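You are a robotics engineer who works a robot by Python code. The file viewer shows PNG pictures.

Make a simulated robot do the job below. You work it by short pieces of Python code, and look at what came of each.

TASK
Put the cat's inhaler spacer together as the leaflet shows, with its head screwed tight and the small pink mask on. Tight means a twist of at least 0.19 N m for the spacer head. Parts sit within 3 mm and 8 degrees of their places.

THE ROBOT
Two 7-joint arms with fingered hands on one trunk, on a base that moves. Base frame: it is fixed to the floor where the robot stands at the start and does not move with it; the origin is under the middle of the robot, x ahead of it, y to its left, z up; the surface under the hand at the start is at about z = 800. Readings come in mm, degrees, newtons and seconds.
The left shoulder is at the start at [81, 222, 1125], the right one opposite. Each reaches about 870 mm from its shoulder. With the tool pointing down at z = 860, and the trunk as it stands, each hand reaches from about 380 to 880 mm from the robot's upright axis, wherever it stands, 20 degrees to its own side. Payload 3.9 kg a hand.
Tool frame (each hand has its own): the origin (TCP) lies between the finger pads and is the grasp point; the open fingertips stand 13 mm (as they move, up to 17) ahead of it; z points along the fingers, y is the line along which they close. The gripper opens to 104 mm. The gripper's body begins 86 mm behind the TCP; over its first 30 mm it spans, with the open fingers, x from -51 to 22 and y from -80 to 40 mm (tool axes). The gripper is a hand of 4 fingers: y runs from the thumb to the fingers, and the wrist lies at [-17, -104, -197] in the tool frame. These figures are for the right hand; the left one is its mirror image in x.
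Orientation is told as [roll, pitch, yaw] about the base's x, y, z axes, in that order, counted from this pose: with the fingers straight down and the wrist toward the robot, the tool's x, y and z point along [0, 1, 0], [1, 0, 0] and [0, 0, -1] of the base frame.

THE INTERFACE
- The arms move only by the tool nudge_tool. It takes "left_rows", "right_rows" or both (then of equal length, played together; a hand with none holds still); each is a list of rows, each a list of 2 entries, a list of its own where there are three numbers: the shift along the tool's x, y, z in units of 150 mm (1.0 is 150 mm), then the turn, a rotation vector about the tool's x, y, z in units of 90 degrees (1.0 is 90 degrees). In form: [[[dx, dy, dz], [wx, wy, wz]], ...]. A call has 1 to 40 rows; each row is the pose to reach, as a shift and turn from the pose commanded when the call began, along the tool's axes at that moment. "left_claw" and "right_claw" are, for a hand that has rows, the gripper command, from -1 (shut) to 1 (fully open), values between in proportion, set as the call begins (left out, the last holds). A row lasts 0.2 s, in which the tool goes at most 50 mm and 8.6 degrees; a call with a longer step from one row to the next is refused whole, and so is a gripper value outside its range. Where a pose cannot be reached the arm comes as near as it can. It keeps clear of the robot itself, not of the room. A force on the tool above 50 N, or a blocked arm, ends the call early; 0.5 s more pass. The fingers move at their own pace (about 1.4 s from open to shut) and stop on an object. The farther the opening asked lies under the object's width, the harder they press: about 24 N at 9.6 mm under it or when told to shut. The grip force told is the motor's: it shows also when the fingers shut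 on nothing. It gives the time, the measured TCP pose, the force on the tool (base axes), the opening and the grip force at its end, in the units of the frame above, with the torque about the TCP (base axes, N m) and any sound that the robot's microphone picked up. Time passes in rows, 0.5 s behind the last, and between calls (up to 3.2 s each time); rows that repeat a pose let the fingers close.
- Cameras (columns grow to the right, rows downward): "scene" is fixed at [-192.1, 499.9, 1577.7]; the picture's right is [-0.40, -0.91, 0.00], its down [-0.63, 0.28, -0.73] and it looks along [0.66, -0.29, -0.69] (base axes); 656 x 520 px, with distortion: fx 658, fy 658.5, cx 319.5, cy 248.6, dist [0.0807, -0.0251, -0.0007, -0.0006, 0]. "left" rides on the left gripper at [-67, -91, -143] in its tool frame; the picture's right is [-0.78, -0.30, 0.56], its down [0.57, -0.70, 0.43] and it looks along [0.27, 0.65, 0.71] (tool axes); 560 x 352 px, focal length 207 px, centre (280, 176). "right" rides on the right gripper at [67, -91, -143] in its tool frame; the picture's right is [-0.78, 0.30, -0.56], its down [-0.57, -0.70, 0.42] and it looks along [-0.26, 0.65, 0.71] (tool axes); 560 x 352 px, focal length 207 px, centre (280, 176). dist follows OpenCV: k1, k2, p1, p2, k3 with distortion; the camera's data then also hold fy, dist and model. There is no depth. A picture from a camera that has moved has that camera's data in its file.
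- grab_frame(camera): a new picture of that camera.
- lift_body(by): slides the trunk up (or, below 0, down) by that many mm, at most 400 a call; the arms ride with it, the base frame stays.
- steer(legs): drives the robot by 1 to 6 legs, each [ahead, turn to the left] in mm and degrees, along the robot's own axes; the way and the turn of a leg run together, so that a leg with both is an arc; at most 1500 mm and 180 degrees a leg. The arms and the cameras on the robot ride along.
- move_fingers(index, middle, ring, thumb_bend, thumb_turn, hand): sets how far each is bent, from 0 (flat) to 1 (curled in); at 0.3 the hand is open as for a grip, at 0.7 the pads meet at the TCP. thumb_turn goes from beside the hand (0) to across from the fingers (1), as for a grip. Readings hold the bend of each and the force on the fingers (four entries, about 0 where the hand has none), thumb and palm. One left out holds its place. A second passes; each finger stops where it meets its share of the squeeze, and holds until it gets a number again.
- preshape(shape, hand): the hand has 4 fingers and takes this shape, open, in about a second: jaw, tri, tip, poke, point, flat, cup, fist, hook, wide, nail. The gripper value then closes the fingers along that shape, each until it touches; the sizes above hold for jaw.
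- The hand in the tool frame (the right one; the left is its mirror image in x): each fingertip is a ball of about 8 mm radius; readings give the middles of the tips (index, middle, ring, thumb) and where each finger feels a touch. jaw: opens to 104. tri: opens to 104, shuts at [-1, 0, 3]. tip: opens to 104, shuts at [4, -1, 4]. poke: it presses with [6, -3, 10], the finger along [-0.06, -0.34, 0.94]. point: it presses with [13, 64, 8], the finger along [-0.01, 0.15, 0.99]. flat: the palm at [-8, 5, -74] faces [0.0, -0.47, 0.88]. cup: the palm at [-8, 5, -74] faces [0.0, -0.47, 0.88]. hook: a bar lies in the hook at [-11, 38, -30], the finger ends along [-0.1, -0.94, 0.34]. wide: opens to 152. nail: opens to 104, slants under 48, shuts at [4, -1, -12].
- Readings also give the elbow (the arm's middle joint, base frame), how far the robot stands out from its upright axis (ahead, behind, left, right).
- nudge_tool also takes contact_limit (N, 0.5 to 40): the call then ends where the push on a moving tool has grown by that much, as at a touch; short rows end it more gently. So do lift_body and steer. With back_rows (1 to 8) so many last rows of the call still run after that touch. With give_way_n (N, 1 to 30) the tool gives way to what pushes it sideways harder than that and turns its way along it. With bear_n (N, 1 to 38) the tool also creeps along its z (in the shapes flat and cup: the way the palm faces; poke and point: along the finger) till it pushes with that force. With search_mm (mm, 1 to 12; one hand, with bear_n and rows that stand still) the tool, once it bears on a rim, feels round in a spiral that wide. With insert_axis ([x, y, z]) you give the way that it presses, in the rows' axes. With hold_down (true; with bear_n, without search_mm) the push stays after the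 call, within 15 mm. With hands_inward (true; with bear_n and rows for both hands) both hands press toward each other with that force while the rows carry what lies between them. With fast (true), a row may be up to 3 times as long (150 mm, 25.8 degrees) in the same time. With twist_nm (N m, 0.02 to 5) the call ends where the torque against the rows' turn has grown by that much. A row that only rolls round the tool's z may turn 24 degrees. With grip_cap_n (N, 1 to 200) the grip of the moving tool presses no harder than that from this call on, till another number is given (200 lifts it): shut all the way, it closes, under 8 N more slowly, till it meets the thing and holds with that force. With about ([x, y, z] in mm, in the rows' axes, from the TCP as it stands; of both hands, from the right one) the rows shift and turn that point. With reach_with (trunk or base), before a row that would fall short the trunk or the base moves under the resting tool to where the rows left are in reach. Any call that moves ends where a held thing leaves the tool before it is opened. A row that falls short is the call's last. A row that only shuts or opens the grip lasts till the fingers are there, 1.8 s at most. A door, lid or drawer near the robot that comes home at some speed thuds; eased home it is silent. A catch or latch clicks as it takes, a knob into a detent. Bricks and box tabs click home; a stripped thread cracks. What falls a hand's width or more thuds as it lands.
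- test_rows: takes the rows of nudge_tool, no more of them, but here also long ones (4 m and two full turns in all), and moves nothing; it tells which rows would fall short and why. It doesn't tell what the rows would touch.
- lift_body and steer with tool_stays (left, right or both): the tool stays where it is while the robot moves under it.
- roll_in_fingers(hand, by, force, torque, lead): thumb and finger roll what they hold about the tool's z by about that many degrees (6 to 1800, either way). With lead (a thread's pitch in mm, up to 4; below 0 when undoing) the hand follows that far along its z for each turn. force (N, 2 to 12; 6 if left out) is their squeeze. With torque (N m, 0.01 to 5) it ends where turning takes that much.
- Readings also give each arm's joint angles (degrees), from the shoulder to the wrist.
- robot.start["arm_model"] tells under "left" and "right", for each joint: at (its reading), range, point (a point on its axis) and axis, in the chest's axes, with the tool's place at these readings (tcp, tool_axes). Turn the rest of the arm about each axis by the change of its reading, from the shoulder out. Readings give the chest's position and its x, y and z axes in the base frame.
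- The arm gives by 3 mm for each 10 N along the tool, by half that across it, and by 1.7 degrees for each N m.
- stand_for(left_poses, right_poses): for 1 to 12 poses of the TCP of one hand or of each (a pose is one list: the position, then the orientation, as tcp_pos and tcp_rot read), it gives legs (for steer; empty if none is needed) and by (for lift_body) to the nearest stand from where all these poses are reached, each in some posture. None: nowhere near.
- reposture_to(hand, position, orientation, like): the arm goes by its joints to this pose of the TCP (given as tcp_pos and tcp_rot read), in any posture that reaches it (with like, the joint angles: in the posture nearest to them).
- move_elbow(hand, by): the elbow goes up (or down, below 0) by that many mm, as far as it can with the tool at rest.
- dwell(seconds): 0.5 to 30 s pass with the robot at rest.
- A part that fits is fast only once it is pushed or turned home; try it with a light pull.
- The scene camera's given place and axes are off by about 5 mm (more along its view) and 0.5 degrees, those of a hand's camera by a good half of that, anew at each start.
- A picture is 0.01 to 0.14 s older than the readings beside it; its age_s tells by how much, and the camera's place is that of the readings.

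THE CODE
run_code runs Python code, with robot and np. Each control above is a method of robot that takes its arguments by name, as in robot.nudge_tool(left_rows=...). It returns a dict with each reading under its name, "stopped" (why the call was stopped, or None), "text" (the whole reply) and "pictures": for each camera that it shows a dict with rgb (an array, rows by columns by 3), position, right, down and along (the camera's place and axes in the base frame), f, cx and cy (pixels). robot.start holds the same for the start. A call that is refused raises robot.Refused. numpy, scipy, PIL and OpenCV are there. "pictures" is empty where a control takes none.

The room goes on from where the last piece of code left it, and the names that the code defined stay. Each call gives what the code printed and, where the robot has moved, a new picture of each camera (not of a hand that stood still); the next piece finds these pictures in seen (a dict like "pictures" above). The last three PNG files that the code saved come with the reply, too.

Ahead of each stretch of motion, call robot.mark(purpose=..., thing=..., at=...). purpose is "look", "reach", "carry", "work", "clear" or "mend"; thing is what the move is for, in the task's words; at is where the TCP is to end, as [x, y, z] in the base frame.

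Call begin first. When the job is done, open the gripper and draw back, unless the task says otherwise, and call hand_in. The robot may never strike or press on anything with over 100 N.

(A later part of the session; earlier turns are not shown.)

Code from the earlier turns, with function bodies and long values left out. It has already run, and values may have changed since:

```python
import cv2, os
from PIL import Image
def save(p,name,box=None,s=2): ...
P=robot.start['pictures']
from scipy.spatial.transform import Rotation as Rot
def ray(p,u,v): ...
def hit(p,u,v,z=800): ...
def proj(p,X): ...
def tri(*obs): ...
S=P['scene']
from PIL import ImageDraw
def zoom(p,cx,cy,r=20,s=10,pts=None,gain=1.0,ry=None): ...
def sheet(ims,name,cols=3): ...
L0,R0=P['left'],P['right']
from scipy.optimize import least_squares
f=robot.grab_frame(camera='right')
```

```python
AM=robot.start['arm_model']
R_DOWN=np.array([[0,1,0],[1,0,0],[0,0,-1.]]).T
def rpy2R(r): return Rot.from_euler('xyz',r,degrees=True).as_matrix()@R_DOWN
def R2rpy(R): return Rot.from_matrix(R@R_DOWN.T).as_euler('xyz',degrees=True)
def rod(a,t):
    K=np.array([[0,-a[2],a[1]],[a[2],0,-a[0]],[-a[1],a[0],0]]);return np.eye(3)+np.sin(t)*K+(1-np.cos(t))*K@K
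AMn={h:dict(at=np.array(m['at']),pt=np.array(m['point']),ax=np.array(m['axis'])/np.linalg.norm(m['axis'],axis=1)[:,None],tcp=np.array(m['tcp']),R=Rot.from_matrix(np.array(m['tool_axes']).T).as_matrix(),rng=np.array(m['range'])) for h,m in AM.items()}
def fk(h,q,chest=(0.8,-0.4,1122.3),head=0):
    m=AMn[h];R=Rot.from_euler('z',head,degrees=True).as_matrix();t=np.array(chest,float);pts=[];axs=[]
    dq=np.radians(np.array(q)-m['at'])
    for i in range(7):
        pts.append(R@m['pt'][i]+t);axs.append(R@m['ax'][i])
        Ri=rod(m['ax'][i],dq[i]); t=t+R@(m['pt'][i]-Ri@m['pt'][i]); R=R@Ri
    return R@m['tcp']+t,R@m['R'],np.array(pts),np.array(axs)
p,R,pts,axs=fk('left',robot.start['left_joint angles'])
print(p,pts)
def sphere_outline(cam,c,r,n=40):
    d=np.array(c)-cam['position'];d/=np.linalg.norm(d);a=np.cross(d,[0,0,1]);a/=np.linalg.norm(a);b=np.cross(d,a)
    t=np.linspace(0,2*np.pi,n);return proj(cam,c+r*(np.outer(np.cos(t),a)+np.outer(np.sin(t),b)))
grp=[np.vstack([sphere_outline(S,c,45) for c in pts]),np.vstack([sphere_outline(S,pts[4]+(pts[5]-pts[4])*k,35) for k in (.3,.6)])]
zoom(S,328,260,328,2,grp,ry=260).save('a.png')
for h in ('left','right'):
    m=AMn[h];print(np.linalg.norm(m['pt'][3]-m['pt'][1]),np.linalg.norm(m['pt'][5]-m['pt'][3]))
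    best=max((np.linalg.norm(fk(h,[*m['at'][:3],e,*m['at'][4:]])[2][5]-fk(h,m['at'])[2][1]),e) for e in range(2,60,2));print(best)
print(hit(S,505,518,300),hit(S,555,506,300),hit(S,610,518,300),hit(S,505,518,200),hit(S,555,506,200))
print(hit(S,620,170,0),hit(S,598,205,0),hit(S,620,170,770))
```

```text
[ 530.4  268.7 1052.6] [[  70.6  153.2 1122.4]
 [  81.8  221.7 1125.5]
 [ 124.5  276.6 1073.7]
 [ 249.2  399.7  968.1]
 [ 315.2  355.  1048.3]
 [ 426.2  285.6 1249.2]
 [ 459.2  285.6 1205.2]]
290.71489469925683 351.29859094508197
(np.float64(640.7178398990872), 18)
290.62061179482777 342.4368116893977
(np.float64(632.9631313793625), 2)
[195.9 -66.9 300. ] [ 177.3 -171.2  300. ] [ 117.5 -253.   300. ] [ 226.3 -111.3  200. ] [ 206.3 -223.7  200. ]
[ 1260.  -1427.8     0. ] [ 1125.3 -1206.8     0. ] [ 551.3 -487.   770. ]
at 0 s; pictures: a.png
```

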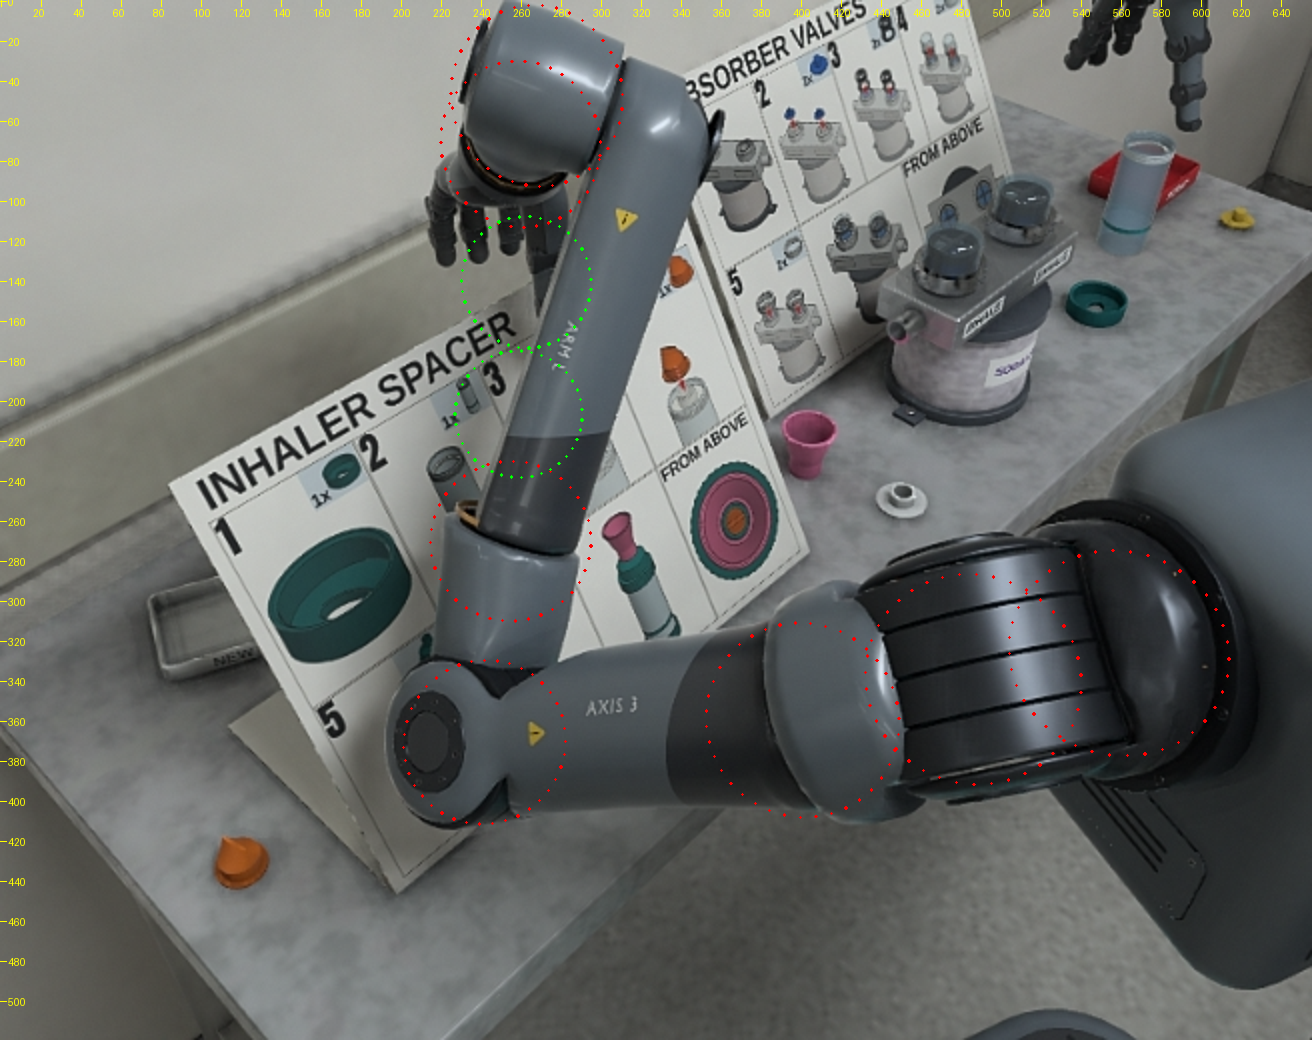

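```python
print('man FL',tri((S,479.5,159.5),(R0,61,212)))
print('man FR',tri((S,539,115.5),(R0,228,235)))
print('man BL',tri((S,440.4,144),(R0,92,152)))
print('dome L',tri((S,477,120),(R0,118,175)),'dome R',tri((S,513,95),(R0,213,199)))
print('portL',tri((S,449,165.5),(R0,45,183)))
print('abs base',hit(S,479,190,815), 'tube base',hit(S,560.5,120,815))
tb=hit(S,560.5,120,815)
for h in (110,120,130,140): print(h,proj(S,tb+[0,0,h]))
print('disc',hit(S,450.4,250,818),'orange',hit(S,120.5,433,817),'mask',hit(S,402,233,815), 'ring',hit(S,547,155,815), hit(R0,245,253.5,803))
YAW=21.7
n1=np.array([np.cos(np.radians(YAW)),np.sin(np.radians(YAW)),0]);t1=np.array([-n1[1],n1[0],0])
def uv(X): X=np.array(X,float);return np.stack([X[...,:3]@n1,X[...,:3]@t1,X[...,2]],-1)
def xy(u,v,z): return u*n1+v*t1+np.array([0,0,z])
print(uv([[722,207,800],[582,128,1060],[420,521,1063],[590,28,800],[729,83,1058],[399,-97,800],[620,-662,800],[830,239,800]]))
print(uv([hit(S,130,515,815),hit(S,620,170,815),hit(S,350,414,815),hit(S,0,360,815)]))
```

```text
man FL (array([504.1, -93.7, 942.7]), [2.2, 2.2])
man FR (array([ 564.3, -252.2,  949.8]), [1.1, 1.1])
man BL (array([573.3, -63.2, 937.4]), [2.4, 2.4])
dome L (array([ 550.5, -113.3,  982.9]), [4.3, 4.3]) dome R (array([ 580.7, -204.2,  990.1]), [5.1, 5.1])
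portL (array([525.7, -54.7, 926. ]), [4.7, 4.7])
abs base [ 567.1 -158.   815. ] tube base [ 695.2 -442.2  815. ]
110 [[575.3  71.5]]
120 [[576.7  66.8]]
130 [[578.2  62. ]]
140 [[579.6  57.2]]
disc [448.3 -22.1 818. ] orange [329.6 548.5 817. ] mask [520.8  29.1 815. ] ring [ 605.5 -339.4  815. ] [ 604.1 -338.3  803. ]
[[ 747.4  -74.6  800. ]
 [ 588.1  -96.3 1060. ]
 [ 582.9  328.8 1063. ]
 [ 558.5 -192.1  800. ]
 [ 708.  -192.4 1058. ]
 [ 334.9 -237.7  800. ]
 [ 331.3 -844.3  800. ]
 [ 859.5  -84.8  800. ]]
[[ 410.8  438.5  815. ]
 [ 314.  -589.9  815. ]
 [ 317.   160.9  815. ]
 [ 730.2  438.8  815. ]]
at 0 s; pictures: none, as the robot has not moved
```

```python
ZT=803.
def quad_dist(X,O,A,B):
    a=A-O;b=B-O;la=np.linalg.norm(a);lb=np.linalg.norm(b);a=a/la;b=b/lb
    Y=X-O;s=np.clip(Y@a,0,la);t=np.clip(Y@b,0,lb)
    return np.linalg.norm(Y-np.outer(s,a)-np.outer(t,b),axis=1)
def box_dist(U,lo,hi):
    d=np.maximum(np.array(lo)-U,U-np.array(hi));return np.linalg.norm(np.maximum(d,0),axis=1)+np.minimum(d.max(1),0)
def cyl_dist(X,c,r,z0,z1):
    d=np.stack([np.linalg.norm(X[:,:2]-np.array(c[:2]),axis=1)-r,np.maximum(z0-X[:,2],X[:,2]-z1)],1)
    return np.linalg.norm(np.maximum(d,0),axis=1)+np.minimum(d.max(1),0)
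OBS={'leaf1':lambda X:quad_dist(X,xy(435,-97,ZT),xy(432,328,ZT),xy(586,-97,1063)),
 'leaf2':lambda X:quad_dist(X,xy(557,-192,ZT),xy(557,-612,ZT),xy(707,-192,1062)),
 'wall':lambda X:859-uv(X)[:,0],
 'table':lambda X:box_dist(uv(X),(330,-846,765),(900,450,ZT)),
 'abs':lambda X:np.minimum.reduce([cyl_dist(X,(567,-158),70,ZT,920),box_dist(uv(X),(432,-447,905),(512,-268,1000)),box_dist(uv(X),(458,-480,910),(486,-238,940))])}
def hand_sph(h,open_=60):
    s=1 if h=='right' else -1
    L=[((12*s,open_,3),9),((-11*s,open_,4),9),((-35*s,open_,0),9),((0,-open_,1),9),
       ((10*s,open_+2,-35),13),((-36*s,open_+2,-35),13),((0,-open_+3,-35),13),((8*s,45,-70),16),((-36*s,45,-70),16),((0,-45,-75),22),
       ((-14*s,-10,-100),42),((-17*s,-50,-130),42),((67*s,-91,-143),28),((40*s,-80,-143),25)]
    return np.array([l[0] for l in L],float),np.array([l[1] for l in L],float)
def arm_sph(h,q,chest,head,open_=60):
    p,R,pts,axs=fk(h,q,chest,head)
    C,r=hand_sph(h,open_);C=list(C@R.T+p);r=list(r)
    sg=1 if h=='left' else 1
    side=pts[5]+SIDE[h]*62*axs[5]
    for c,rr in [(pts[5],48),(pts[6],42),(side,36),(pts[4],42),(pts[3],52),(pts[2],52),((pts[2]+pts[3])/2,48)]+[(pts[4]+(side-pts[4])*k,32) for k in (.2,.4,.6,.8)]:
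        C.append(c);r.append(rr)
    return np.array(C),np.array(r),p,R
SIDE={'left':1,'right':1}
def clear(h,q,chest,head,open_=60,skip=()):
    C,r,p,R=arm_sph(h,q,chest,head,open_)
    return {k:round(float((f(C)-r).min())) for k,f in OBS.items() if k not in skip}
def ik(h,pos,R,chest=(0.8,-0.4,1122.3),head=0,q0=None,marg=40,open_=60,wq=0.01,wc=0.3):
    m=AMn[h];lo=m['rng'][:,0]+2;hi=m['rng'][:,1]-2
    q0=np.clip(m['at'] if q0 is None else q0,lo+.1,hi-.1)
    def res(q):
        C,r,p,Rq=arm_sph(h,q,chest,head,open_)
        e=[p-pos,Rot.from_matrix(Rq@R.T).as_rotvec()*200,wq*(q-q0)]
        if wc: 
            for f in OBS.values(): e.append(wc*0.3*np.maximum(0,marg-(f(C[14:])-r[14:])))
        return np.concatenate(e)
    s=least_squares(res,q0,bounds=(lo,hi),max_nfev=60)
    return s.x,float(np.linalg.norm(s.fun[:3])),float(np.linalg.norm(s.fun[3:6])/200*57.3)
C,r,_,_=arm_sph('left',robot.start['left_joint angles'],(0.8,-0.4,1122.3),0)
zoom(S,328,260,328,2,[np.vstack([sphere_outline(S,c,rr) for c,rr in zip(C,r)])],ry=260).save('a.png')
print(clear('left',robot.start['left_joint angles'],(0.8,-0.4,1122.3),0))
for yaw in (-40,-70):
    for z in (820,):
        print(yaw,robot.stand_for(left_poses=[[722,207,z,0,0,yaw]])['text'])
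```

```text
{'leaf1': 27, 'leaf2': 209, 'wall': 183, 'table': 113, 'abs': 312}
-40 legs: [[75.0, 0.0]]
by: 0.0
-70 legs: [[150.0, 0.0]]
by: 0.0
at 0 s; pictures: scene, a.png
```

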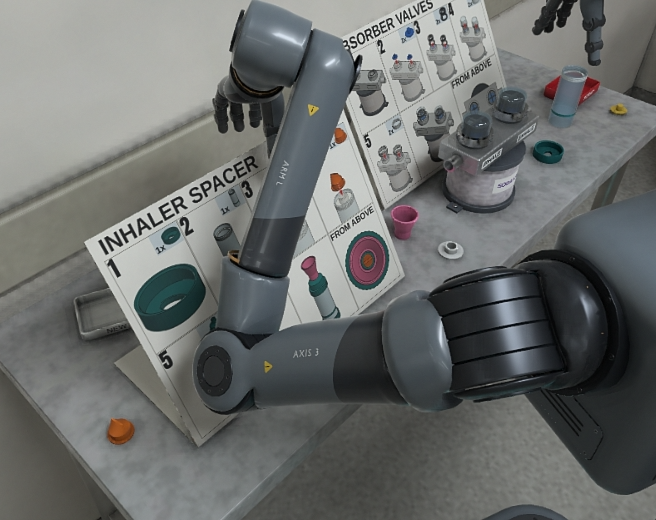

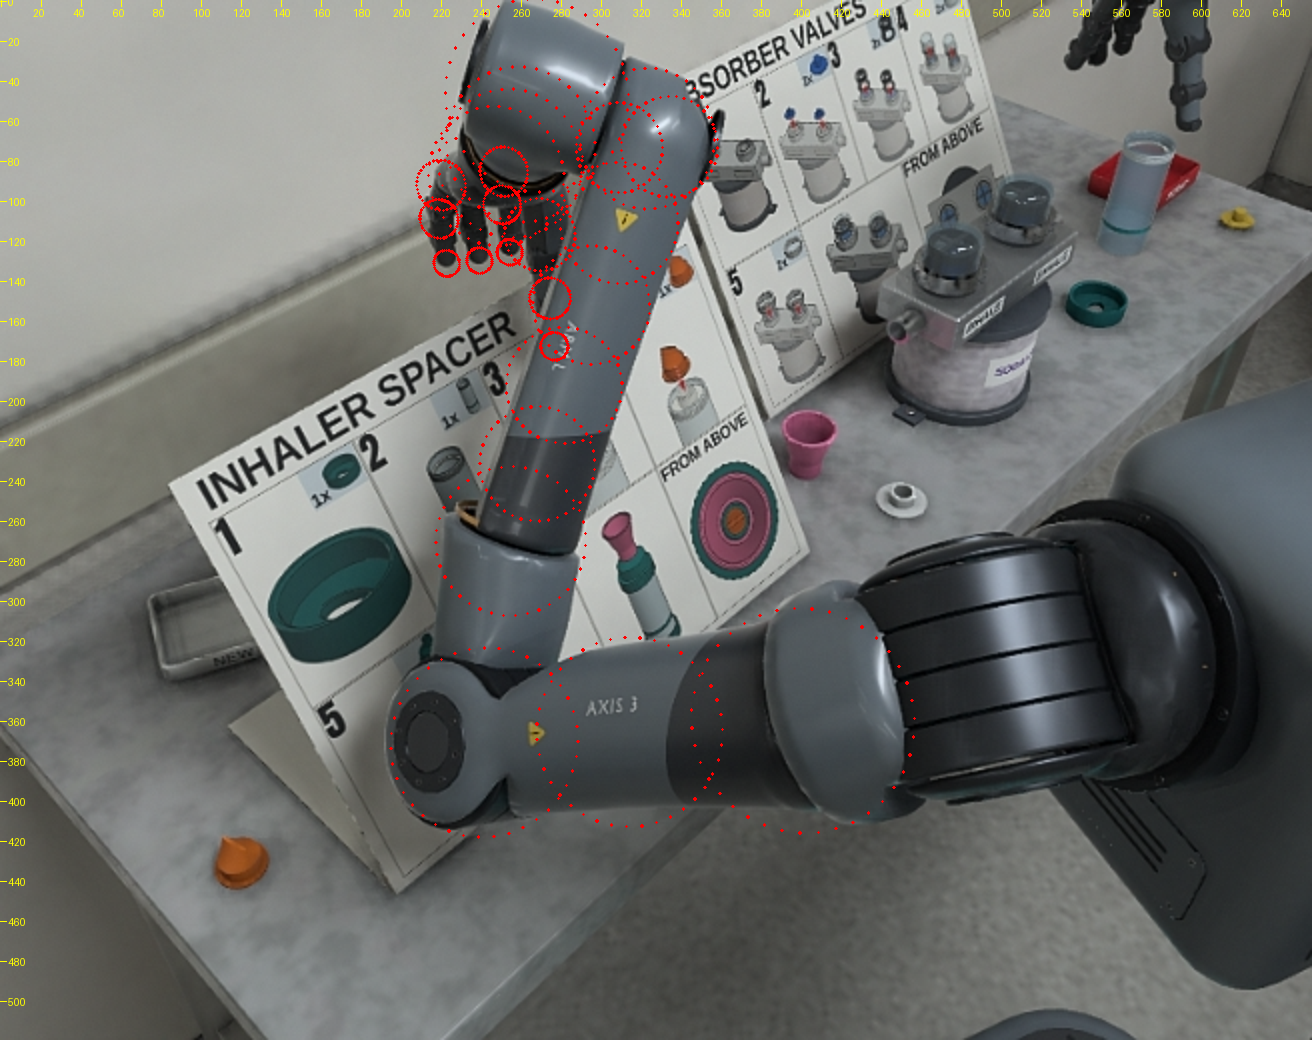

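```python
import time
def arm_sph(h,q,chest,head,open_=60):
    p,R,pts,axs=fk(h,q,chest,head)
    C,r=hand_sph(h,open_);C=list(C@R.T+p);r=list(r)
    side=pts[4]+axs[4]*((pts[5]-pts[4])@axs[4])
    for c,rr in [(pts[5],48),(pts[6],42),(side,38),(pts[4],44),(pts[3],52),(pts[2],52),((pts[2]+pts[3])/2,48)]+[(pts[4]+(side-pts[4])*k,32) for k in (.15,.3,.45,.6,.75,.88)]:
        C.append(c);r.append(rr)
    return np.array(C),np.array(r),p,R
rng=np.random.default_rng(0)
def best_head(chest,head,z=822,n=3,h='left',pos=(722,207)):
    m=AMn[h];lo=m['rng'][:,0]+3;hi=m['rng'][:,1]-3;out=[]
    def res(q):
        C,r,p,R=arm_sph(h,q,chest,head)
        e=[p-[pos[0],pos[1],z],(R[:,2]-[0,0,-1])*200]
        for k in ('leaf1','leaf2','wall'): e.append(0.08*np.maximum(0,60-(OBS[k](C)-r)))
        return np.concatenate(e)
    seeds=[[70,80,-40,50,-98,60,-145],[70,80,-40,50,80,-60,30],[90,40,-80,50,120,-50,0],[90,40,-80,50,-60,50,-150]]
    for s0 in seeds[:n+1]:
        s=least_squares(res,np.clip(s0,lo+1,hi-1),bounds=(lo,hi),max_nfev=40)
        c=clear(h,s.x,chest,head,skip=('table','abs'))
        out.append((s.cost,round(float(np.linalg.norm(s.fun[:6])),1),c,s.x.round(),R2rpy(fk(h,s.x,chest,head)[1])))
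    return sorted(out,key=lambda a:a[0])
t0=time.time()
for (x,y,hd) in [(0,0,-25),(100,0,0),(100,-20,-25),(150,0,0)]:
    for lift in (100,200):
        o=best_head((x,y,1122+lift),hd)
        print((x,y,hd,lift),o[0][1:],round(time.time()-t0))
```

```text
(0, 0, -25, 100) (0.1, {'leaf1': 61, 'leaf2': 121, 'wall': 55}, array([ 61.,  79., -92.,  67., 151., -37., -72.]), array([  0. ,  -0. , -62.5])) 1
(0, 0, -25, 200) (0.1, {'leaf1': 61, 'leaf2': 121, 'wall': 55}, array([ 44.,  62., -73.,  46., 143., -41., -79.]), array([  0. ,  -0. , -62.5])) 2
(100, 0, 0, 100) (0.1, {'leaf1': 61, 'leaf2': 121, 'wall': 55}, array([  75.,   58., -100.,   80.,  132.,  -29.,  -54.]), array([  0. ,  -0. , -62.5])) 3
(100, 0, 0, 200) (0.1, {'leaf1': 61, 'leaf2': 121, 'wall': 55}, array([ 58.,  46., -86.,  62., 124., -32., -62.]), array([  0. ,  -0. , -62.5])) 3
(100, -20, -25, 100) (0.1, {'leaf1': 85, 'leaf2': 121, 'wall': 55}, array([ 53.,  97., -90.,  96., 146., -25., -69.]), array([  0. ,  -0. , -62.5])) 4
(100, -20, -25, 200) (0.1, {'leaf1': 95, 'leaf2': 121, 'wall': 55}, array([ 33.,  82., -74.,  80., 146., -24., -77.]), array([  0. ,  -0. , -62.5])) 5
(150, 0, 0, 100) (0.1, {'leaf1': 60, 'leaf2': 121, 'wall': 55}, array([ 69.,  68., -95.,  97., 113., -25., -40.]), array([  0. ,  -0. , -62.5])) 5
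(150, 0, 0, 200) (0.1, {'leaf1': 60, 'leaf2': 121, 'wall': 55}, array([ 50.,  56., -81.,  81., 106., -27., -47.]), array([  0. ,  -0. , -62.5])) 6
at 0 s; pictures: none, as the robot has not moved
```

```python
for (x,y,hd) in [(0,0,0),(0,0,-10),(0,0,-15),(0,0,-20),(60,0,0),(60,-8,-15)]:
    for lift in (60,130):
        o=best_head((x,y,1122+lift),hd)
        print((x,y,hd,lift),o[0][1:])
def Rside(th):
    z=np.array([np.cos(np.radians(th)),np.sin(np.radians(th)),0]);x=np.array([0,0,1.]);return np.stack([x,np.cross(z,x),z],1)
def Rdown(yaw): return rpy2R([0,0,yaw])
A=xy(395,-180,ZT);print(A)
for chest,hd in [((0,0,1222),-20),((60,-8,1222),-15)]:
    print(chest,hd)
    for nm,pos,th in [('tube',(693,-440,872),35),('tube',(693,-440,872),50),('ring',(604,-338,880),35),('ring',(604,-338,880),50),('asm',(A[0],A[1],880),50),('asm',(A[0],A[1],880),70),('asm',(A[0],A[1],880),90)]:
        for q0 in ([59,87,-33,105,-98,79,-146],[30,40,-20,90,0,40,-90],[30,40,-20,90,-90,20,0]):
            q,e,er=ik('right',np.array(pos),Rside(th),chest,hd,np.array(q0,float))
            print(nm,th,q.round(),round(e,1),round(er,1),clear('right',q,chest,hd))
```

```text
(0, 0, 0, 60) (0.5, {'leaf1': 32, 'leaf2': 126, 'wall': 49}, array([  85.,   38., -114.,   44.,  161.,  -40.,  -64.]), array([  0. ,   0. , -54.1]))
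(0, 0, 0, 130) (0.7, {'leaf1': 30, 'leaf2': 130, 'wall': 44}, array([  76.,   30., -112.,   32.,  161.,  -37.,  -64.]), array([  0. ,   0. , -48.2]))
(0, 0, -10, 60) (0.2, {'leaf1': 48, 'leaf2': 122, 'wall': 55}, array([  82.,   55., -112.,   55.,  161.,  -41.,  -72.]), array([  0.,   0., -62.]))
(0, 0, -10, 130) (0.1, {'leaf1': 52, 'leaf2': 122, 'wall': 55}, array([  72.,   46., -106.,   40.,  161.,  -43.,  -78.]), array([  0. ,   0. , -61.8]))
(0, 0, -15, 60) (0.1, {'leaf1': 55, 'leaf2': 121, 'wall': 56}, array([  81.,   64., -113.,   61.,  161.,  -40.,  -73.]), array([  0. ,   0. , -62.7]))
(0, 0, -15, 130) (0.1, {'leaf1': 60, 'leaf2': 121, 'wall': 55}, array([  69.,   56., -104.,   48.,  160.,  -40.,  -78.]), array([  0. ,  -0. , -62.5]))
(0, 0, -20, 60) (0.1, {'leaf1': 60, 'leaf2': 121, 'wall': 55}, array([  80.,   73., -112.,   66.,  161.,  -38.,  -74.]), array([  0. ,  -0. , -62.5]))
(0, 0, -20, 130) (0.1, {'leaf1': 60, 'leaf2': 121, 'wall': 55}, array([ 62.,  67., -94.,  57., 151., -38., -74.]), array([  0. ,  -0. , -62.5]))
(60, 0, 0, 60) (0.1, {'leaf1': 60, 'leaf2': 121, 'wall': 55}, array([  88.,   50., -114.,   67.,  157.,  -35.,  -68.]), array([  0. ,  -0. , -62.5]))
(60, 0, 0, 130) (0.1, {'leaf1': 61, 'leaf2': 121, 'wall': 55}, array([  75.,   45., -103.,   57.,  148.,  -35.,  -69.]), array([  0. ,  -0. , -62.5]))
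(60, -8, -15, 60) (0.1, {'leaf1': 61, 'leaf2': 121, 'wall': 55}, array([  75.,   80., -102.,   85.,  141.,  -31.,  -60.]), array([  0. ,  -0. , -62.5]))
(60, -8, -15, 130) (0.1, {'leaf1': 64, 'leaf2': 121, 'wall': 55}, array([ 58.,  73., -87.,  77., 134., -31., -62.]), array([  0. ,  -0. , -62.5]))
[433.6 -21.2 803. ]
(0, 0, 1222) -20
tube 35 [  54.   20.  -43.    8. -162.  -38.  -54.] 3.9 1.0 {'leaf1': 490, 'leaf2': 105, 'wall': 354, 'table': 14, 'abs': 120}
tube 35 [  54.   20.  -43.    8. -162.  -38.  -54.] 3.9 1.0 {'leaf1': 490, 'leaf2': 105, 'wall': 354, 'table': 14, 'abs': 120}
tube 35 [  54.   20.  -43.    8. -162.  -38.  -54.] 3.9 1.0 {'leaf1': 490, 'leaf2': 105, 'wall': 354, 'table': 14, 'abs': 120}
tube 50 [  57.   23.  -61.    8. -162.  -43.  -39.] 20.8 5.5 {'leaf1': 491, 'leaf2': 113, 'wall': 352, 'table': 30, 'abs': 110}
tube 50 [  32.   14.    2.   44.  -90.   28. -170.] 37.6 20.9 {'leaf1': 484, 'leaf2': 116, 'wall': 357, 'table': 41, 'abs': 100}
tube 50 [  57.   23.  -61.    8. -162.  -43.  -39.] 20.8 5.5 {'leaf1': 491, 'leaf2': 113, 'wall': 352, 'table': 30, 'abs': 110}
ring 35 [  27.   37.  -48.   64. -116.  -27. -102.] 0.0 0.0 {'leaf1': 376, 'leaf2': 106, 'wall': 396, 'table': 21, 'abs': 32}
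ring 35 [  28.   39.  -52.   63. -111.  -29. -103.] 0.0 0.0 {'leaf1': 376, 'leaf2': 106, 'wall': 396, 'table': 21, 'abs': 32}
ring 35 [  18.   29.  -27.   68. -152.  -15.  -83.] 0.0 0.0 {'leaf1': 376, 'leaf2': 106, 'wall': 396, 'table': 21, 'abs': 32}
ring 50 [  41.   44.  -67.   56. -132.  -34.  -70.] 0.0 0.0 {'leaf1': 383, 'leaf2': 92, 'wall': 382, 'table': 21, 'abs': 41}
ring 50 [  12.   11.   -4.   70.  -90.   26. -170.] 19.0 13.9 {'leaf1': 378, 'leaf2': 109, 'wall': 387, 'table': 41, 'abs': 27}
ring 50 [  33.   40.  -48.   60. -156.  -27.  -59.] 0.0 0.0 {'leaf1': 383, 'leaf2': 92, 'wall': 382, 'table': 21, 'abs': 41}
asm 50 [   2.   24.  -60.   91. -110.  -30. -142.] 0.0 0.0 {'leaf1': 93, 'leaf2': 131, 'wall': 423, 'table': 25, 'abs': 28}
asm 50 [   9.   27.  -67.   91. -100.  -37. -145.] 0.0 0.0 {'leaf1': 93, 'leaf2': 131, 'wall': 423, 'table': 25, 'abs': 28}
asm 50 [ -14.   12.  -39.   98. -162.  -11. -107.] 0.0 0.0 {'leaf1': 93, 'leaf2': 131, 'wall': 423, 'table': 25, 'abs': 28}
asm 70 [  22.   36.  -69.   91. -124.  -24. -109.] 0.0 0.0 {'leaf1': 110, 'leaf2': 116, 'wall': 408, 'table': 22, 'abs': 16}
asm 70 [  30.   38.  -80.   90. -110.  -32. -116.] 0.0 0.0 {'leaf1': 110, 'leaf2': 116, 'wall': 408, 'table': 22, 'abs': 16}
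asm 70 [  10.   31.  -52.   96. -162.  -12.  -81.] 0.0 0.0 {'leaf1': 110, 'leaf2': 115, 'wall': 408, 'table': 22, 'abs': 16}
asm 90 [  47.   38.  -87.   83. -139.  -33.  -75.] 0.0 0.0 {'leaf1': 94, 'leaf2': 105, 'wall': 398, 'table': 21, 'abs': 12}
asm 90 [  -0.   15.  -35.   92.  -90.   37. -170.] 18.4 13.8 {'leaf1': 95, 'leaf2': 116, 'wall': 396, 'table': 40, 'abs': 7}
asm 90 [  37.   38.  -73.   87. -162.  -26.  -60.] 0.0 0.0 {'leaf1': 94, 'leaf2': 105, 'wall': 398, 'table': 21, 'abs': 12}
(60, -8, 1222) -15
tube 35 [  34.   45.  -55.   49. -124.  -33.  -78.] 0.3 0.1 {'leaf1': 493, 'leaf2': 102, 'wall': 351, 'table': 10, 'abs': 123}
tube 35 [  41.   48.  -73.   47. -106.  -39.  -81.] 0.3 0.1 {'leaf1': 493, 'leaf2': 102, 'wall': 351, 'table': 10, 'abs': 123}
tube 35 [  27.   41.  -35.   52. -148.  -26.  -69.] 0.3 0.1 {'leaf1': 493, 'leaf2': 102, 'wall': 351, 'table': 10, 'abs': 123}
tube 50 [  45.   43.  -67.   33. -144.  -45.  -49.] 0.2 0.1 {'leaf1': 506, 'leaf2': 112, 'wall': 337, 'table': 10, 'abs': 128}
tube 50 [  17.   16.   10.   60.  -90.   34. -170.] 26.3 17.6 {'leaf1': 474, 'leaf2': 112, 'wall': 346, 'table': 36, 'abs': 109}
tube 50 [  41.   42.  -53.   35. -159.  -42.  -46.] 0.2 0.1 {'leaf1': 506, 'leaf2': 112, 'wall': 337, 'table': 10, 'abs': 128}
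ring 35 [  10.   47.  -42.   80. -109.  -30. -111.] 0.0 0.0 {'leaf1': 376, 'leaf2': 106, 'wall': 396, 'table': 21, 'abs': 32}
ring 35 [  12.   49.  -46.   80. -105.  -32. -112.] 0.0 0.0 {'leaf1': 376, 'leaf2': 106, 'wall': 396, 'table': 21, 'abs': 32}
ring 35 [  -0.   33.  -17.   85. -153.  -14.  -85.] 0.0 0.0 {'leaf1': 376, 'leaf2': 106, 'wall': 396, 'table': 21, 'abs': 32}
ring 50 [  26.   57.  -59.   74. -125.  -35.  -81.] 0.0 0.0 {'leaf1': 383, 'leaf2': 92, 'wall': 382, 'table': 21, 'abs': 41}
ring 50 [  -3.   12.    2.   85.  -90.   29. -170.] 17.0 13.0 {'leaf1': 380, 'leaf2': 104, 'wall': 383, 'table': 40, 'abs': 29}
ring 50 [  14.   50.  -37.   78. -152.  -25.  -66.] 0.0 0.0 {'leaf1': 383, 'leaf2': 92, 'wall': 382, 'table': 21, 'abs': 41}
asm 50 [  -8.   30.  -61.  100. -111.  -37. -145.] 0.0 0.0 {'leaf1': 93, 'leaf2': 131, 'wall': 423, 'table': 25, 'abs': 28}
asm 50 [  -1.   33.  -68.   99. -103.  -43. -147.] 0.0 0.0 {'leaf1': 93, 'leaf2': 131, 'wall': 423, 'table': 25, 'abs': 28}
asm 50 [ -27.   17.  -38.  106. -162.  -17. -110.] 0.0 0.0 {'leaf1': 93, 'leaf2': 131, 'wall': 423, 'table': 25, 'abs': 28}
asm 70 [   9.   43.  -65.  101. -122.  -27. -118.] 0.0 0.0 {'leaf1': 110, 'leaf2': 116, 'wall': 408, 'table': 22, 'abs': 16}
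asm 70 [  17.   45.  -75.  100. -111.  -34. -124.] 0.0 0.0 {'leaf1': 110, 'leaf2': 115, 'wall': 408, 'table': 22, 'abs': 16}
asm 70 [  -5.   36.  -47.  106. -162.  -14.  -88.] 0.0 0.0 {'leaf1': 110, 'leaf2': 115, 'wall': 408, 'table': 22, 'abs': 16}
asm 90 [  36.   48.  -83.   96. -135.  -32.  -87.] 0.0 0.0 {'leaf1': 94, 'leaf2': 105, 'wall': 398, 'table': 21, 'abs': 12}
asm 90 [ -11.   23.  -35.  104.  -90.   32. -170.] 19.4 14.4 {'leaf1': 93, 'leaf2': 113, 'wall': 392, 'table': 40, 'abs': 3}
asm 90 [  23.   47.  -66.  101. -162.  -23.  -68.] 0.0 0.0 {'leaf1': 94, 'leaf2': 105, 'wall': 398, 'table': 21, 'abs': 12}
at 0 s; pictures: none, as the robot has not moved
```

```python
def self_clear(h,q,chest,head):
    C,r,p,R=arm_sph(h,q,chest,head)
    Y=(C-np.array(chest))@Rot.from_euler('z',head,degrees=True).as_matrix()
    d=box_dist(Y,(-130,-150,-400),(130,150,120))-r
    return round(float(np.delete(d,[19,20]).min()))
A=xy(405,-562,ZT);print(A)
for chest,hd in [((50,-13,1190),-30),((80,-18,1190),-25),((0,0,1190),-30)]:
    print('==',chest,hd)
    q0=np.array([60,70,-85,90,130,-40,-50.])
    for nm,pos,yaw in [('disc',(448,-22,812),0),('orange',(330,548,815),22),('orange',(330,548,815),45),('head',(722,207,815),-60),('mask',(521,29,835),15)]+[('asm',(A[0],A[1],930),y) for y in (-130,-100,-70,-40,-10,20)]+[('asm_mask',(A[0],A[1],1010),y) for y in (-60,-30)]:
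        q,e,er=ik('left',np.array(pos),Rdown(yaw),chest,hd,q0,open_=45)
        print(nm,yaw,q.round(),round(e,1),round(er,1),clear('left',q,chest,hd,45),self_clear('left',q,chest,hd),proj(S,fk('left',q,chest,hd)[2][1]))
print(proj(S,A+[0,0,100]))
```

```text
[ 584.1 -372.4  803. ]
== (50, -13, 1190) -30
disc 0 [ -29.   13.  -14.  142.  162.   84. -140.] 11.8 1.6 {'leaf1': 66, 'leaf2': 83, 'wall': 376, 'table': -13, 'abs': 26} 51 [[482.2 172.4]]
orange 22 [  34.  128. -145.  118.  108.   46.   16.] 0.0 0.0 {'leaf1': 31, 'leaf2': 470, 'wall': 289, 'table': -1, 'abs': 404} 269 [[481.2 158.4]]
orange 45 [  51.  143. -143.  121.  147.   25.  -10.] 0.0 0.0 {'leaf1': 21, 'leaf2': 482, 'wall': 289, 'table': -1, 'abs': 419} 231 [[482.8 152.8]]
head -60 [ 48.  99. -84.  89. 149. -29. -67.] 0.0 0.0 {'leaf1': 65, 'leaf2': 126, 'wall': 54, 'table': -1, 'abs': 261} 302 [[482.5 153.5]]
mask 15 [  88.   89. -144.  142.  162.   65.  -20.] 44.6 28.8 {'leaf1': -30, 'leaf2': 29, 'wall': 265, 'table': -14, 'abs': 114} 126 [[488.4 140.1]]
asm -130 [ 85.  25. -77.  53. 124. -65. -64.] 0.0 0.0 {'leaf1': 149, 'leaf2': 151, 'wall': 306, 'table': 114, 'abs': 46} 212 [[487.9 141.1]]
asm -100 [ 90.  37. -92.  79. 112. -38. -20.] 0.0 0.0 {'leaf1': 143, 'leaf2': 165, 'wall': 311, 'table': 114, 'abs': 44} 226 [[488.7 139.6]]
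asm -70 [ 75.  39. -78.  91.  61. -49.  37.] 0.0 0.0 {'leaf1': 75, 'leaf2': 157, 'wall': 295, 'table': 114, 'abs': 47} 232 [[486.2 144.3]]
asm -40 [ 79.  35. -84.  93.  47. -63.  77.] 0.0 0.0 {'leaf1': 96, 'leaf2': 141, 'wall': 307, 'table': 114, 'abs': 52} 227 [[486.9 142.9]]
asm -10 [ 82.  26. -86.  86.  49. -82. 103.] 0.0 0.0 {'leaf1': 130, 'leaf2': 137, 'wall': 339, 'table': 114, 'abs': 64} 214 [[487.4 141.9]]
asm 20 [ 100.   14. -104.   71.   79.  -85.  129.] 0.0 0.0 {'leaf1': 235, 'leaf2': 145, 'wall': 392, 'table': 114, 'abs': 40} 193 [[490.5 136.8]]
asm_mask -60 [ 84.  42. -78.  96.  64. -57.  50.] 0.0 0.0 {'leaf1': 119, 'leaf2': 191, 'wall': 292, 'table': 194, 'abs': 70} 234 [[487.8 141.2]]
asm_mask -30 [ 87.  36. -81.  94.  55. -75.  83.] 0.0 0.0 {'leaf1': 133, 'leaf2': 178, 'wall': 311, 'table': 194, 'abs': 88} 226 [[488.2 140.6]]
== (80, -18, 1190) -25
disc 0 [ -23.   23.  -24.  142.  162.   90. -131.] 14.0 2.2 {'leaf1': 68, 'leaf2': 83, 'wall': 377, 'table': -14, 'abs': 27} 47 [[465.1 165.5]]
orange 22 [  40.  132. -145.  120.  105.   40.   12.] 0.0 0.0 {'leaf1': 31, 'leaf2': 471, 'wall': 289, 'table': -1, 'abs': 411} 258 [[463.6 150.4]]
orange 45 [  50.  143. -140.  123.  146.   25.  -13.] 0.0 0.0 {'leaf1': 21, 'leaf2': 482, 'wall': 289, 'table': -1, 'abs': 419} 231 [[464.3 146.9]]
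head -60 [ 52.  98. -85.  96. 140. -27. -60.] 0.0 0.0 {'leaf1': 64, 'leaf2': 126, 'wall': 54, 'table': -1, 'abs': 261} 301 [[464.6 146.1]]
mask 15 [ -23.    9.   -7.  142.  162.   92. -140.] 4.6 0.8 {'leaf1': 19, 'leaf2': 19, 'wall': 297, 'table': 16, 'abs': 24} 60 [[465.1 165.5]]
asm -130 [ 87.  20. -78.  56. 123. -64. -62.] 0.0 0.0 {'leaf1': 138, 'leaf2': 151, 'wall': 306, 'table': 114, 'abs': 46} 204 [[469.2 134.3]]
asm -100 [ 91.  31. -91.  81. 108. -38. -15.] 0.0 0.0 {'leaf1': 134, 'leaf2': 165, 'wall': 294, 'table': 114, 'abs': 44} 218 [[469.9 133. ]]
asm -70 [ 77.  32. -80.  92.  59. -49.  40.] 0.0 0.0 {'leaf1': 68, 'leaf2': 157, 'wall': 280, 'table': 114, 'abs': 47} 222 [[467.7 137.3]]
asm -40 [ 75.  27. -79.  92.  43. -68.  74.] 0.0 0.0 {'leaf1': 68, 'leaf2': 141, 'wall': 297, 'table': 114, 'abs': 52} 212 [[467.4 137.9]]
asm -10 [ 85.  19. -87.  85.  50. -83. 105.] 0.0 0.0 {'leaf1': 126, 'leaf2': 137, 'wall': 329, 'table': 114, 'abs': 64} 204 [[468.9 134.9]]
asm 20 [ 104.    7. -105.   70.   82.  -84.  130.] 0.0 0.0 {'leaf1': 235, 'leaf2': 145, 'wall': 392, 'table': 114, 'abs': 40} 181 [[472.1 129.5]]
asm_mask -60 [ 86.  35. -78.  96.  62. -58.  52.] 0.0 0.0 {'leaf1': 111, 'leaf2': 191, 'wall': 278, 'table': 194, 'abs': 70} 225 [[469.  134.5]]
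asm_mask -30 [ 91.  30. -84.  94.  57. -74.  86.] 0.0 0.0 {'leaf1': 141, 'leaf2': 178, 'wall': 300, 'table': 194, 'abs': 88} 215 [[469.9 132.9]]
== (0, 0, 1190) -30
disc 0 [ -26.   -1.   -6.  138.  162.   80. -155.] 0.0 0.0 {'leaf1': 58, 'leaf2': 88, 'wall': 380, 'table': -4, 'abs': 25} 10 [[501.2 206.2]]
orange 22 [  52.  141. -144.  119.  114.   25.    3.] 0.0 0.0 {'leaf1': 31, 'leaf2': 520, 'wall': 289, 'table': -1, 'abs': 456} 238 [[501.8 184.1]]
orange 45 [  44.  138. -131.  120.  161.   24.  -16.] 0.0 0.0 {'leaf1': 21, 'leaf2': 482, 'wall': 289, 'table': -1, 'abs': 452} 247 [[500.8 187.2]]
head -60 [ 49.  91. -79.  77. 144. -35. -64.] 0.0 0.0 {'leaf1': 46, 'leaf2': 126, 'wall': 54, 'table': -1, 'abs': 261} 299 [[501.4 185.5]]
mask 15 [  93.   89. -145.  139.  162.   61.  -19.] 43.3 31.6 {'leaf1': -39, 'leaf2': 44, 'wall': 294, 'table': -4, 'abs': 110} 153 [[508.6 170.4]]
asm -130 [ 83.   7. -42.  21.  91. -80. -77.] 6.7 2.1 {'leaf1': 226, 'leaf2': 155, 'wall': 313, 'table': 115, 'abs': 44} 189 [[506.7 173.4]]
asm -100 [ 87.  29. -86.  59. 118. -46. -34.] 0.0 0.0 {'leaf1': 164, 'leaf2': 165, 'wall': 337, 'table': 114, 'abs': 44} 217 [[507.6 171.9]]
asm -70 [ 83.  36. -87.  78.  76. -41.  28.] 0.0 0.0 {'leaf1': 135, 'leaf2': 157, 'wall': 351, 'table': 114, 'abs': 47} 227 [[506.8 173.2]]
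asm -40 [ 77.  31. -81.  80.  50. -60.  67.] 0.0 0.0 {'leaf1': 121, 'leaf2': 141, 'wall': 360, 'table': 114, 'abs': 52} 220 [[505.7 175.1]]
asm -10 [ 86.  24. -90.  74.  55. -74.  98.] 0.0 0.0 {'leaf1': 172, 'leaf2': 137, 'wall': 381, 'table': 114, 'abs': 64} 210 [[507.4 172.2]]
asm 20 [ 101.    8. -111.   55.   85.  -78.  119.] 0.0 0.0 {'leaf1': 271, 'leaf2': 145, 'wall': 392, 'table': 114, 'abs': 40} 186 [[510.2 168.2]]
asm_mask -60 [ 90.  39. -85.  83.  74. -50.  42.] 0.0 0.0 {'leaf1': 164, 'leaf2': 191, 'wall': 348, 'table': 194, 'abs': 70} 227 [[508.1 171. ]]
asm_mask -30 [ 91.  34. -85.  83.  60. -67.  77.] 0.0 0.0 {'leaf1': 172, 'leaf2': 178, 'wall': 365, 'table': 194, 'abs': 88} 220 [[508.2 170.9]]
[[580.9 117.5]]
at 0 s; pictures: none, as the robot has not moved
```

```python
SEEDS_L=[[60,70,-85,90,130,-40,-50],[33,42,0,128,43,-100,35],[30,60,-50,130,30,-60,40],[80,40,-85,80,70,-45,30],[0,70,-50,130,-30,-40,90]]
def ikm(h,pos,R,chest,hd,seeds,open_=45):
    out=[]
    for s0 in seeds:
        q,e,er=ik(h,np.array(pos,float),R,chest,hd,np.array(s0,float),open_=open_,wq=0.003)
        m=AMn[h];lim=min((q-m['rng'][:,0]).min(),(m['rng'][:,1]-q).min())
        C,r,_,_=arm_sph(h,q,chest,hd,open_)
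        cl=min((f(C[14:])-r[14:]).min() for f in OBS.values())
        out.append((round(e+er*3,1),-min(lim,20)-min(cl,40)/2,q.round(),round(lim),round(cl),self_clear(h,q,chest,hd)))
    return sorted(out,key=lambda a:(a[0]>0.5,a[0] if a[0]>0.5 else a[1]))
def Rside(th,tilt=0):
    t=np.radians(tilt);hz=np.array([np.cos(np.radians(th)),np.sin(np.radians(th)),0]);up=np.array([0,0,1.])
    z=hz*np.cos(t)-up*np.sin(t);x=up*np.cos(t)+hz*np.sin(t);return np.stack([x,np.cross(z,x),z],1)
for chest,hd in [((25,-5,1190),-22),((0,0,1190),-24),((50,-8,1190),-18)]:
    print('==',chest,hd)
    for nm,pos,yaw in [('disc',(448,-22,812),-20),('disc',(448,-22,812),10),('orange',(330,548,815),22),('orange',(330,548,815),60),('head',(722,207,815),-60),('mask',(521,29,835),15)]+[('asm',(A[0],A[1],930),y) for y in (-120,-90,-60,-30,0,20)]:
        o=ikm('left',pos,Rdown(yaw),chest,hd,SEEDS_L)[0]
        print(nm,yaw,o[0],*o[2:])
    for nm,pos,th in [('tube',(693,-440,865),30),('ring',(604,-338,870),35),('asm',(A[0],A[1],868),35)]:
        o=ikm('right',pos,Rside(th,15),chest,hd,[[59,87,-33,105,-98,79,-146],[30,40,-40,60,-120,-30,-80],[30,40,-20,90,-90,20,0],[30,40,-20,70,60,30,90]],60)[0]
        print(nm,th,o[0],*o[2:])
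```

```text
== (25, -5, 1190) -22
disc -20 0.0 [ -9.  40. -44. 135. -10. -78.  58.] 9 97 52
disc 10 0.0 [  -1.   33.  -52.  129.  -18. -100.   85.] 15 80 45
orange 22 0.0 [-58.  11.  49. 123.  52. -52.  -3.] 8 66 72
orange 60 0.0 [-56.   9.  39. 126.  14. -62.  51.] 10 37 60
head -60 0.0 [ 55.  84. -82.  81. 134. -34. -56.] 30 41 293
mask 15 0.0 [ -1.  36. -37. 128.  -9. -98.  79.] 16 68 101
asm -120 6.8 [ 85.  -2. -44.  21.  91. -74. -67.] 19 72 175
asm -90 0.0 [ 93.  20. -92.  62. 113. -39. -16.] 43 57 203
asm -60 0.0 [ 89.  24. -93.  76.  69. -41.  46.] 47 53 209
asm -30 0.0 [ 86.  18. -88.  74.  53. -62.  79.] 41 70 202
asm 0 0.0 [ 96.   7. -99.  63.  67. -74. 106.] 30 99 187
asm 20 0.0 [ 92.  -6. -91.  41.  65. -87. 111.] 17 118 163
tube 30 0.0 [  39.   36.  -41.   52. -133.   -5.  -91.] 31 44 198
ring 35 0.0 [  11.   27.  -19.   84. -140.    9. -110.] 24 65 143
asm 35 0.0 [  19.   46.  -44.   82.  -81.  -13. -145.] 27 83 214
== (0, 0, 1190) -24
disc -20 0.0 [ -8.  39. -40. 133.  -7. -77.  56.] 11 97 71
disc 10 0.0 [ -0.  33. -47. 127. -16. -99.  84.] 16 81 63
orange 22 0.0 [-57.  11.  50. 122.  50. -53.  -1.] 9 66 73
orange 60 0.0 [-56.  12.  39. 125.  14. -63.  55.] 10 37 72
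head -60 0.0 [ 58.  82. -86.  74. 140. -36. -61.] 24 40 290
mask 15 0.0 [  1.  36. -33. 126.  -7. -97.  79.] 18 68 119
asm -120 18.4 [ 84.   1. -44.  21.  91. -73. -68.] 19 66 180
asm -90 0.0 [ 91.  20. -90.  55. 115. -42. -22.] 43 57 204
asm -60 0.0 [ 88.  25. -92.  72.  73. -41.  41.] 48 53 211
asm -30 0.0 [ 88.  20. -91.  71.  57. -59.  78.] 43 70 204
asm 0 0.0 [  96.    8. -102.   58.   70.  -71.  103.] 31 99 188
asm 20 0.0 [ 92.  -8. -93.  31.  67. -83. 106.] 15 118 157
tube 30 0.0 [  51.   31.  -53.   38. -138.   -9.  -77.] 26 44 197
ring 35 0.0 [  20.   27.  -25.   77. -143.    7. -103.] 21 65 147
asm 35 0.0 [  23.   39.  -41.   74.  -93.   -7. -138.] 34 83 191
== (50, -8, 1190) -18
disc -20 0.0 [ -8.  38. -49. 135. -13. -79.  57.] 9 92 32
disc 10 0.0 [   1.   31.  -57.  129.  -20. -101.   85.] 14 76 28
orange 22 0.0 [-58.  11.  48. 124.  53. -54.  -5.] 8 66 72
orange 60 0.0 [-50.   4.  41. 128.  13. -64.  42.] 16 37 38
head -60 0.0 [ 58.  83. -84.  86. 129. -32. -52.] 35 42 291
mask 15 0.0 [  1.  34. -42. 129. -11. -99.  80.] 15 68 84
asm -120 3.9 [ 86.  -7. -45.  21.  91. -73. -66.] 16 74 163
asm -90 0.0 [ 92.  16. -90.  64. 107. -39. -12.] 39 57 199
asm -60 0.0 [ 95.  19. -98.  77.  72. -38.  50.] 42 53 201
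asm -30 0.0 [ 96.  13. -98.  75.  60. -57.  86.] 36 70 194
asm 0 0.0 [ 99.   2. -99.  62.  68. -74. 107.] 25 99 177
asm 20 0.0 [ 101.  -12. -103.   42.   80.  -82.  114.] 11 118 145
tube 30 0.0 [  26.   39.  -28.   64. -134.   -1.  -98.] 30 44 198
ring 35 0.0 [ -3.   9. -15. 101.   7. -17.  82.] 32 65 60
asm 35 0.0 [  15.   57.  -48.   90.  -77.  -20. -142.] 30 83 249
at 0 s; pictures: none, as the robot has not moved
```

```python
for k in np.linspace(0,1,5):
    ch=(0.8+25*k,-0.4-5*k*k,1192);hd=-22*k
    print(k,clear('left',robot.start['left_joint angles'],ch,hd),clear('right',robot.start['right_joint angles'],ch,hd))
print(fk('left',robot.start['left_joint angles'],ch,hd)[0],fk('right',robot.start['right_joint angles'],ch,hd)[0])
r=robot.test_rows(left_rows=[[[0,0,-0.2],[0,0,0]]]);print(r['text'],r.keys())
```

```text
0.0 {'leaf1': 67, 'leaf2': 220, 'wall': 183, 'table': 183, 'abs': 330} {'leaf1': 371, 'leaf2': 232, 'wall': 368, 'table': 333, 'abs': 137}
0.25 {'leaf1': 61, 'leaf2': 160, 'wall': 174, 'table': 183, 'abs': 279} {'leaf1': 418, 'leaf2': 266, 'wall': 408, 'table': 333, 'abs': 145}
0.5 {'leaf1': 58, 'leaf2': 109, 'wall': 172, 'table': 183, 'abs': 231} {'leaf1': 457, 'leaf2': 304, 'wall': 452, 'table': 333, 'abs': 168}
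0.75 {'leaf1': 43, 'leaf2': 77, 'wall': 175, 'table': 183, 'abs': 190} {'leaf1': 498, 'leaf2': 345, 'wall': 500, 'table': 333, 'abs': 205}
1.0 {'leaf1': 27, 'leaf2': 68, 'wall': 185, 'table': 183, 'abs': 159} {'leaf1': 538, 'leaf2': 390, 'wall': 551, 'table': 336, 'abs': 250}
[ 617.7   45.7 1122.3] [ 439.9 -447.4 1148.8]
every row is in reach
left fingertips at the last pose, as now bent (base frame): [[589.0, 257.0, 1079.0], [590.0, 280.0, 1078.0], [590.0, 304.0, 1082.0], [470.0, 269.0, 1081.0]] dict_keys(['stopped', 'text', 'every row is in reach', 'left fingertips at the last pose, as now bent (base frame)', 'pictures'])
at 0 s; pictures: scene
```

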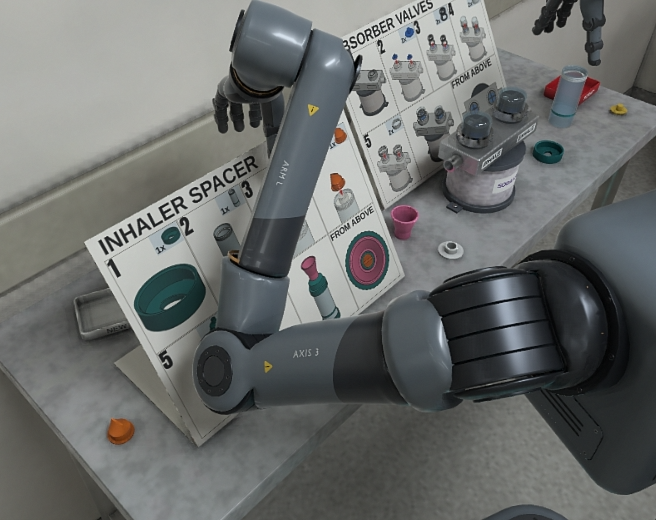

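```python
LOG=[]; ST=dict(robot.start)
def upd(r):
    global ST
    for k,v in r.items():
        if k not in ('pictures','text'): ST[k]=v
    return r
def pose(h): return np.array(ST[h+'_tcp_pos'],float),rpy2R(ST[h+'_tcp_rot'])
def chest_now():
    ax=np.array(ST['chest axes']);return np.array(ST['chest position']),np.degrees(np.arctan2(ax[0][1],ax[0][0]))
def snap(tag,cams=('scene','left','right')):
    o={}
    for c in cams:
        p=dict(robot.grab_frame(camera=c)['pictures'][c]);p['cam']=c;p['tag']=tag
        if c!='scene': p['tcp'],p['R']=pose(c);p['tips']=np.array(ST[c+'_fingertips'])
        p['st']=dict(ST);LOG.append(p);o[c]=p
    PIC[tag]=o;return o
PIC={}
o={}
for c in ('scene','left','right'):
    p=dict(P[c]);p['cam']=c;p['tag']='start';p['st']=dict(ST)
    if c!='scene': p['tcp'],p['R']=pose(c);p['tips']=np.array(ST[c+'_fingertips'])
    LOG.append(p);o[c]=p
PIC['start']=o
def status(r=None,hands=('left','right')):
    if r is not None:
        print('stopped:',r.get('stopped'),'t',r.get('t'))
        known=set(robot.start.keys())
        for k in r:
            if k not in known: print('  *',k,':',r[k])
    ch,hd=chest_now()
    for h in hands:
        print(h,'pos',ST[h+'_tcp_pos'],'rot',ST[h+'_tcp_rot'],'F',ST[h+'_wrist_force'],'T',ST[h+'_wrist_torque'],'w',ST[h+'_gripper_width'],'gf',ST[h+'_gripper_force'],ST[h+'_shape'])
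        print('   q',ST[h+'_joint angles'],'elbow',ST[h+'_elbow'],'ff',ST[h+'_finger forces'],clear(h,ST[h+'_joint angles'],ch,hd,ST[h+'_gripper_width']/2+8))
        print('   tips',ST[h+'_fingertips'])
    print('chest',ch,round(hd,1))
robot.mark(purpose='reach',thing='spacer tube',at=[550,-255,1155])
r=upd(robot.lift_body(by=75));print(r['text'])
snap('lift');status(r)
```

```text
t: 1.5
left_tcp_pos: [531.9, 268.8, 1126.5]
left_tcp_rot: [0.0, 0.2, 0.0]
left_wrist_force: [-0.3, -0.2, -0.5]
left_wrist_torque: [-0.01, 0.01, 0.03]
left_gripper_width: 103.9
left_gripper_force: 0.0
left_shape: jaw
left_bend: [0.3, 0.3, 0.3, 0.3, 0.98]
left_finger forces: [0.1, 0.0, 0.0, 0.0, 0.0, 0.1]
left_fingertips: [[-11.8, 59.2, 3.3], [11.7, 60.7, 4.4], [35.4, 60.5, 0.0], [0.3, -60.3, 1.4]]
left_joint angles: [33.3, 42.6, -0.1, 127.9, 43.6, -114.1, 34.7]
left_elbow: [245.1, 398.2, 1041.7]
right_tcp_pos: [549.5, -254.9, 1153.1]
right_tcp_rot: [0.0, 0.1, 0.0]
right_wrist_force: [-0.2, 0.1, -0.4]
right_wrist_torque: [0.02, 0.02, 0.01]
right_gripper_width: 103.4
right_gripper_force: 0.1
right_shape: jaw
right_bend: [0.3, 0.3, 0.3, 0.3, 0.98]
right_finger forces: [0.1, 0.0, 0.1, 0.1, 0.0, 0.0]
right_fingertips: [[11.5, 59.2, 3.6], [-11.6, 60.8, 3.5], [-34.7, 60.0, -0.3], [-0.3, -60.4, 1.2]]
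right_joint angles: [59.3, 87.4, -33.1, 105.3, -98.1, 79.2, -145.9]
right_elbow: [198.1, -488.1, 1249.3]
trunk travel left (down, up): [-650.0, 290.0]
robot x, y, heading: [-2.4, -1.2, -0.2]
stands out: [628.0, 235.0, 478.0, 552.0]
chest position: [0.4, -1.0, 1195.4]
chest axes: [[1.0, 0.0, -0.0007], [0.0, 1.0, 0.0001], [0.0007, -0.0001, 1.0]]
stopped: None t 1.5
left pos [531.9, 268.8, 1126.5] rot [0.0, 0.2, 0.0] F [-0.3, -0.2, -0.5] T [-0.01, 0.01, 0.03] w 103.9 gf 0.0 jaw
   q [33.3, 42.6, -0.1, 127.9, 43.6, -114.1, 34.7] elbow [245.1, 398.2, 1041.7] ff [0.1, 0.0, 0.0, 0.0, 0.0, 0.1] {'leaf1': 71, 'leaf2': 221, 'wall': 184, 'table': 187, 'abs': 331}
   tips [[-11.8, 59.2, 3.3], [11.7, 60.7, 4.4], [35.4, 60.5, 0.0], [0.3, -60.3, 1.4]]
right pos [549.5, -254.9, 1153.1] rot [0.0, 0.1, 0.0] F [-0.2, 0.1, -0.4] T [0.02, 0.02, 0.01] w 103.4 gf 0.1 jaw
   q [59.3, 87.4, -33.1, 105.3, -98.1, 79.2, -145.9] elbow [198.1, -488.1, 1249.3] ff [0.1, 0.0, 0.1, 0.1, 0.0, 0.0] {'leaf1': 372, 'leaf2': 235, 'wall': 369, 'table': 338, 'abs': 142}
   tips [[11.5, 59.2, 3.6], [-11.6, 60.8, 3.5], [-34.7, 60.0, -0.3], [-0.3, -60.4, 1.2]]
chest [   0.4   -1.  1195.4] 0.0
at 1 s; pictures: scene, right, left
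```

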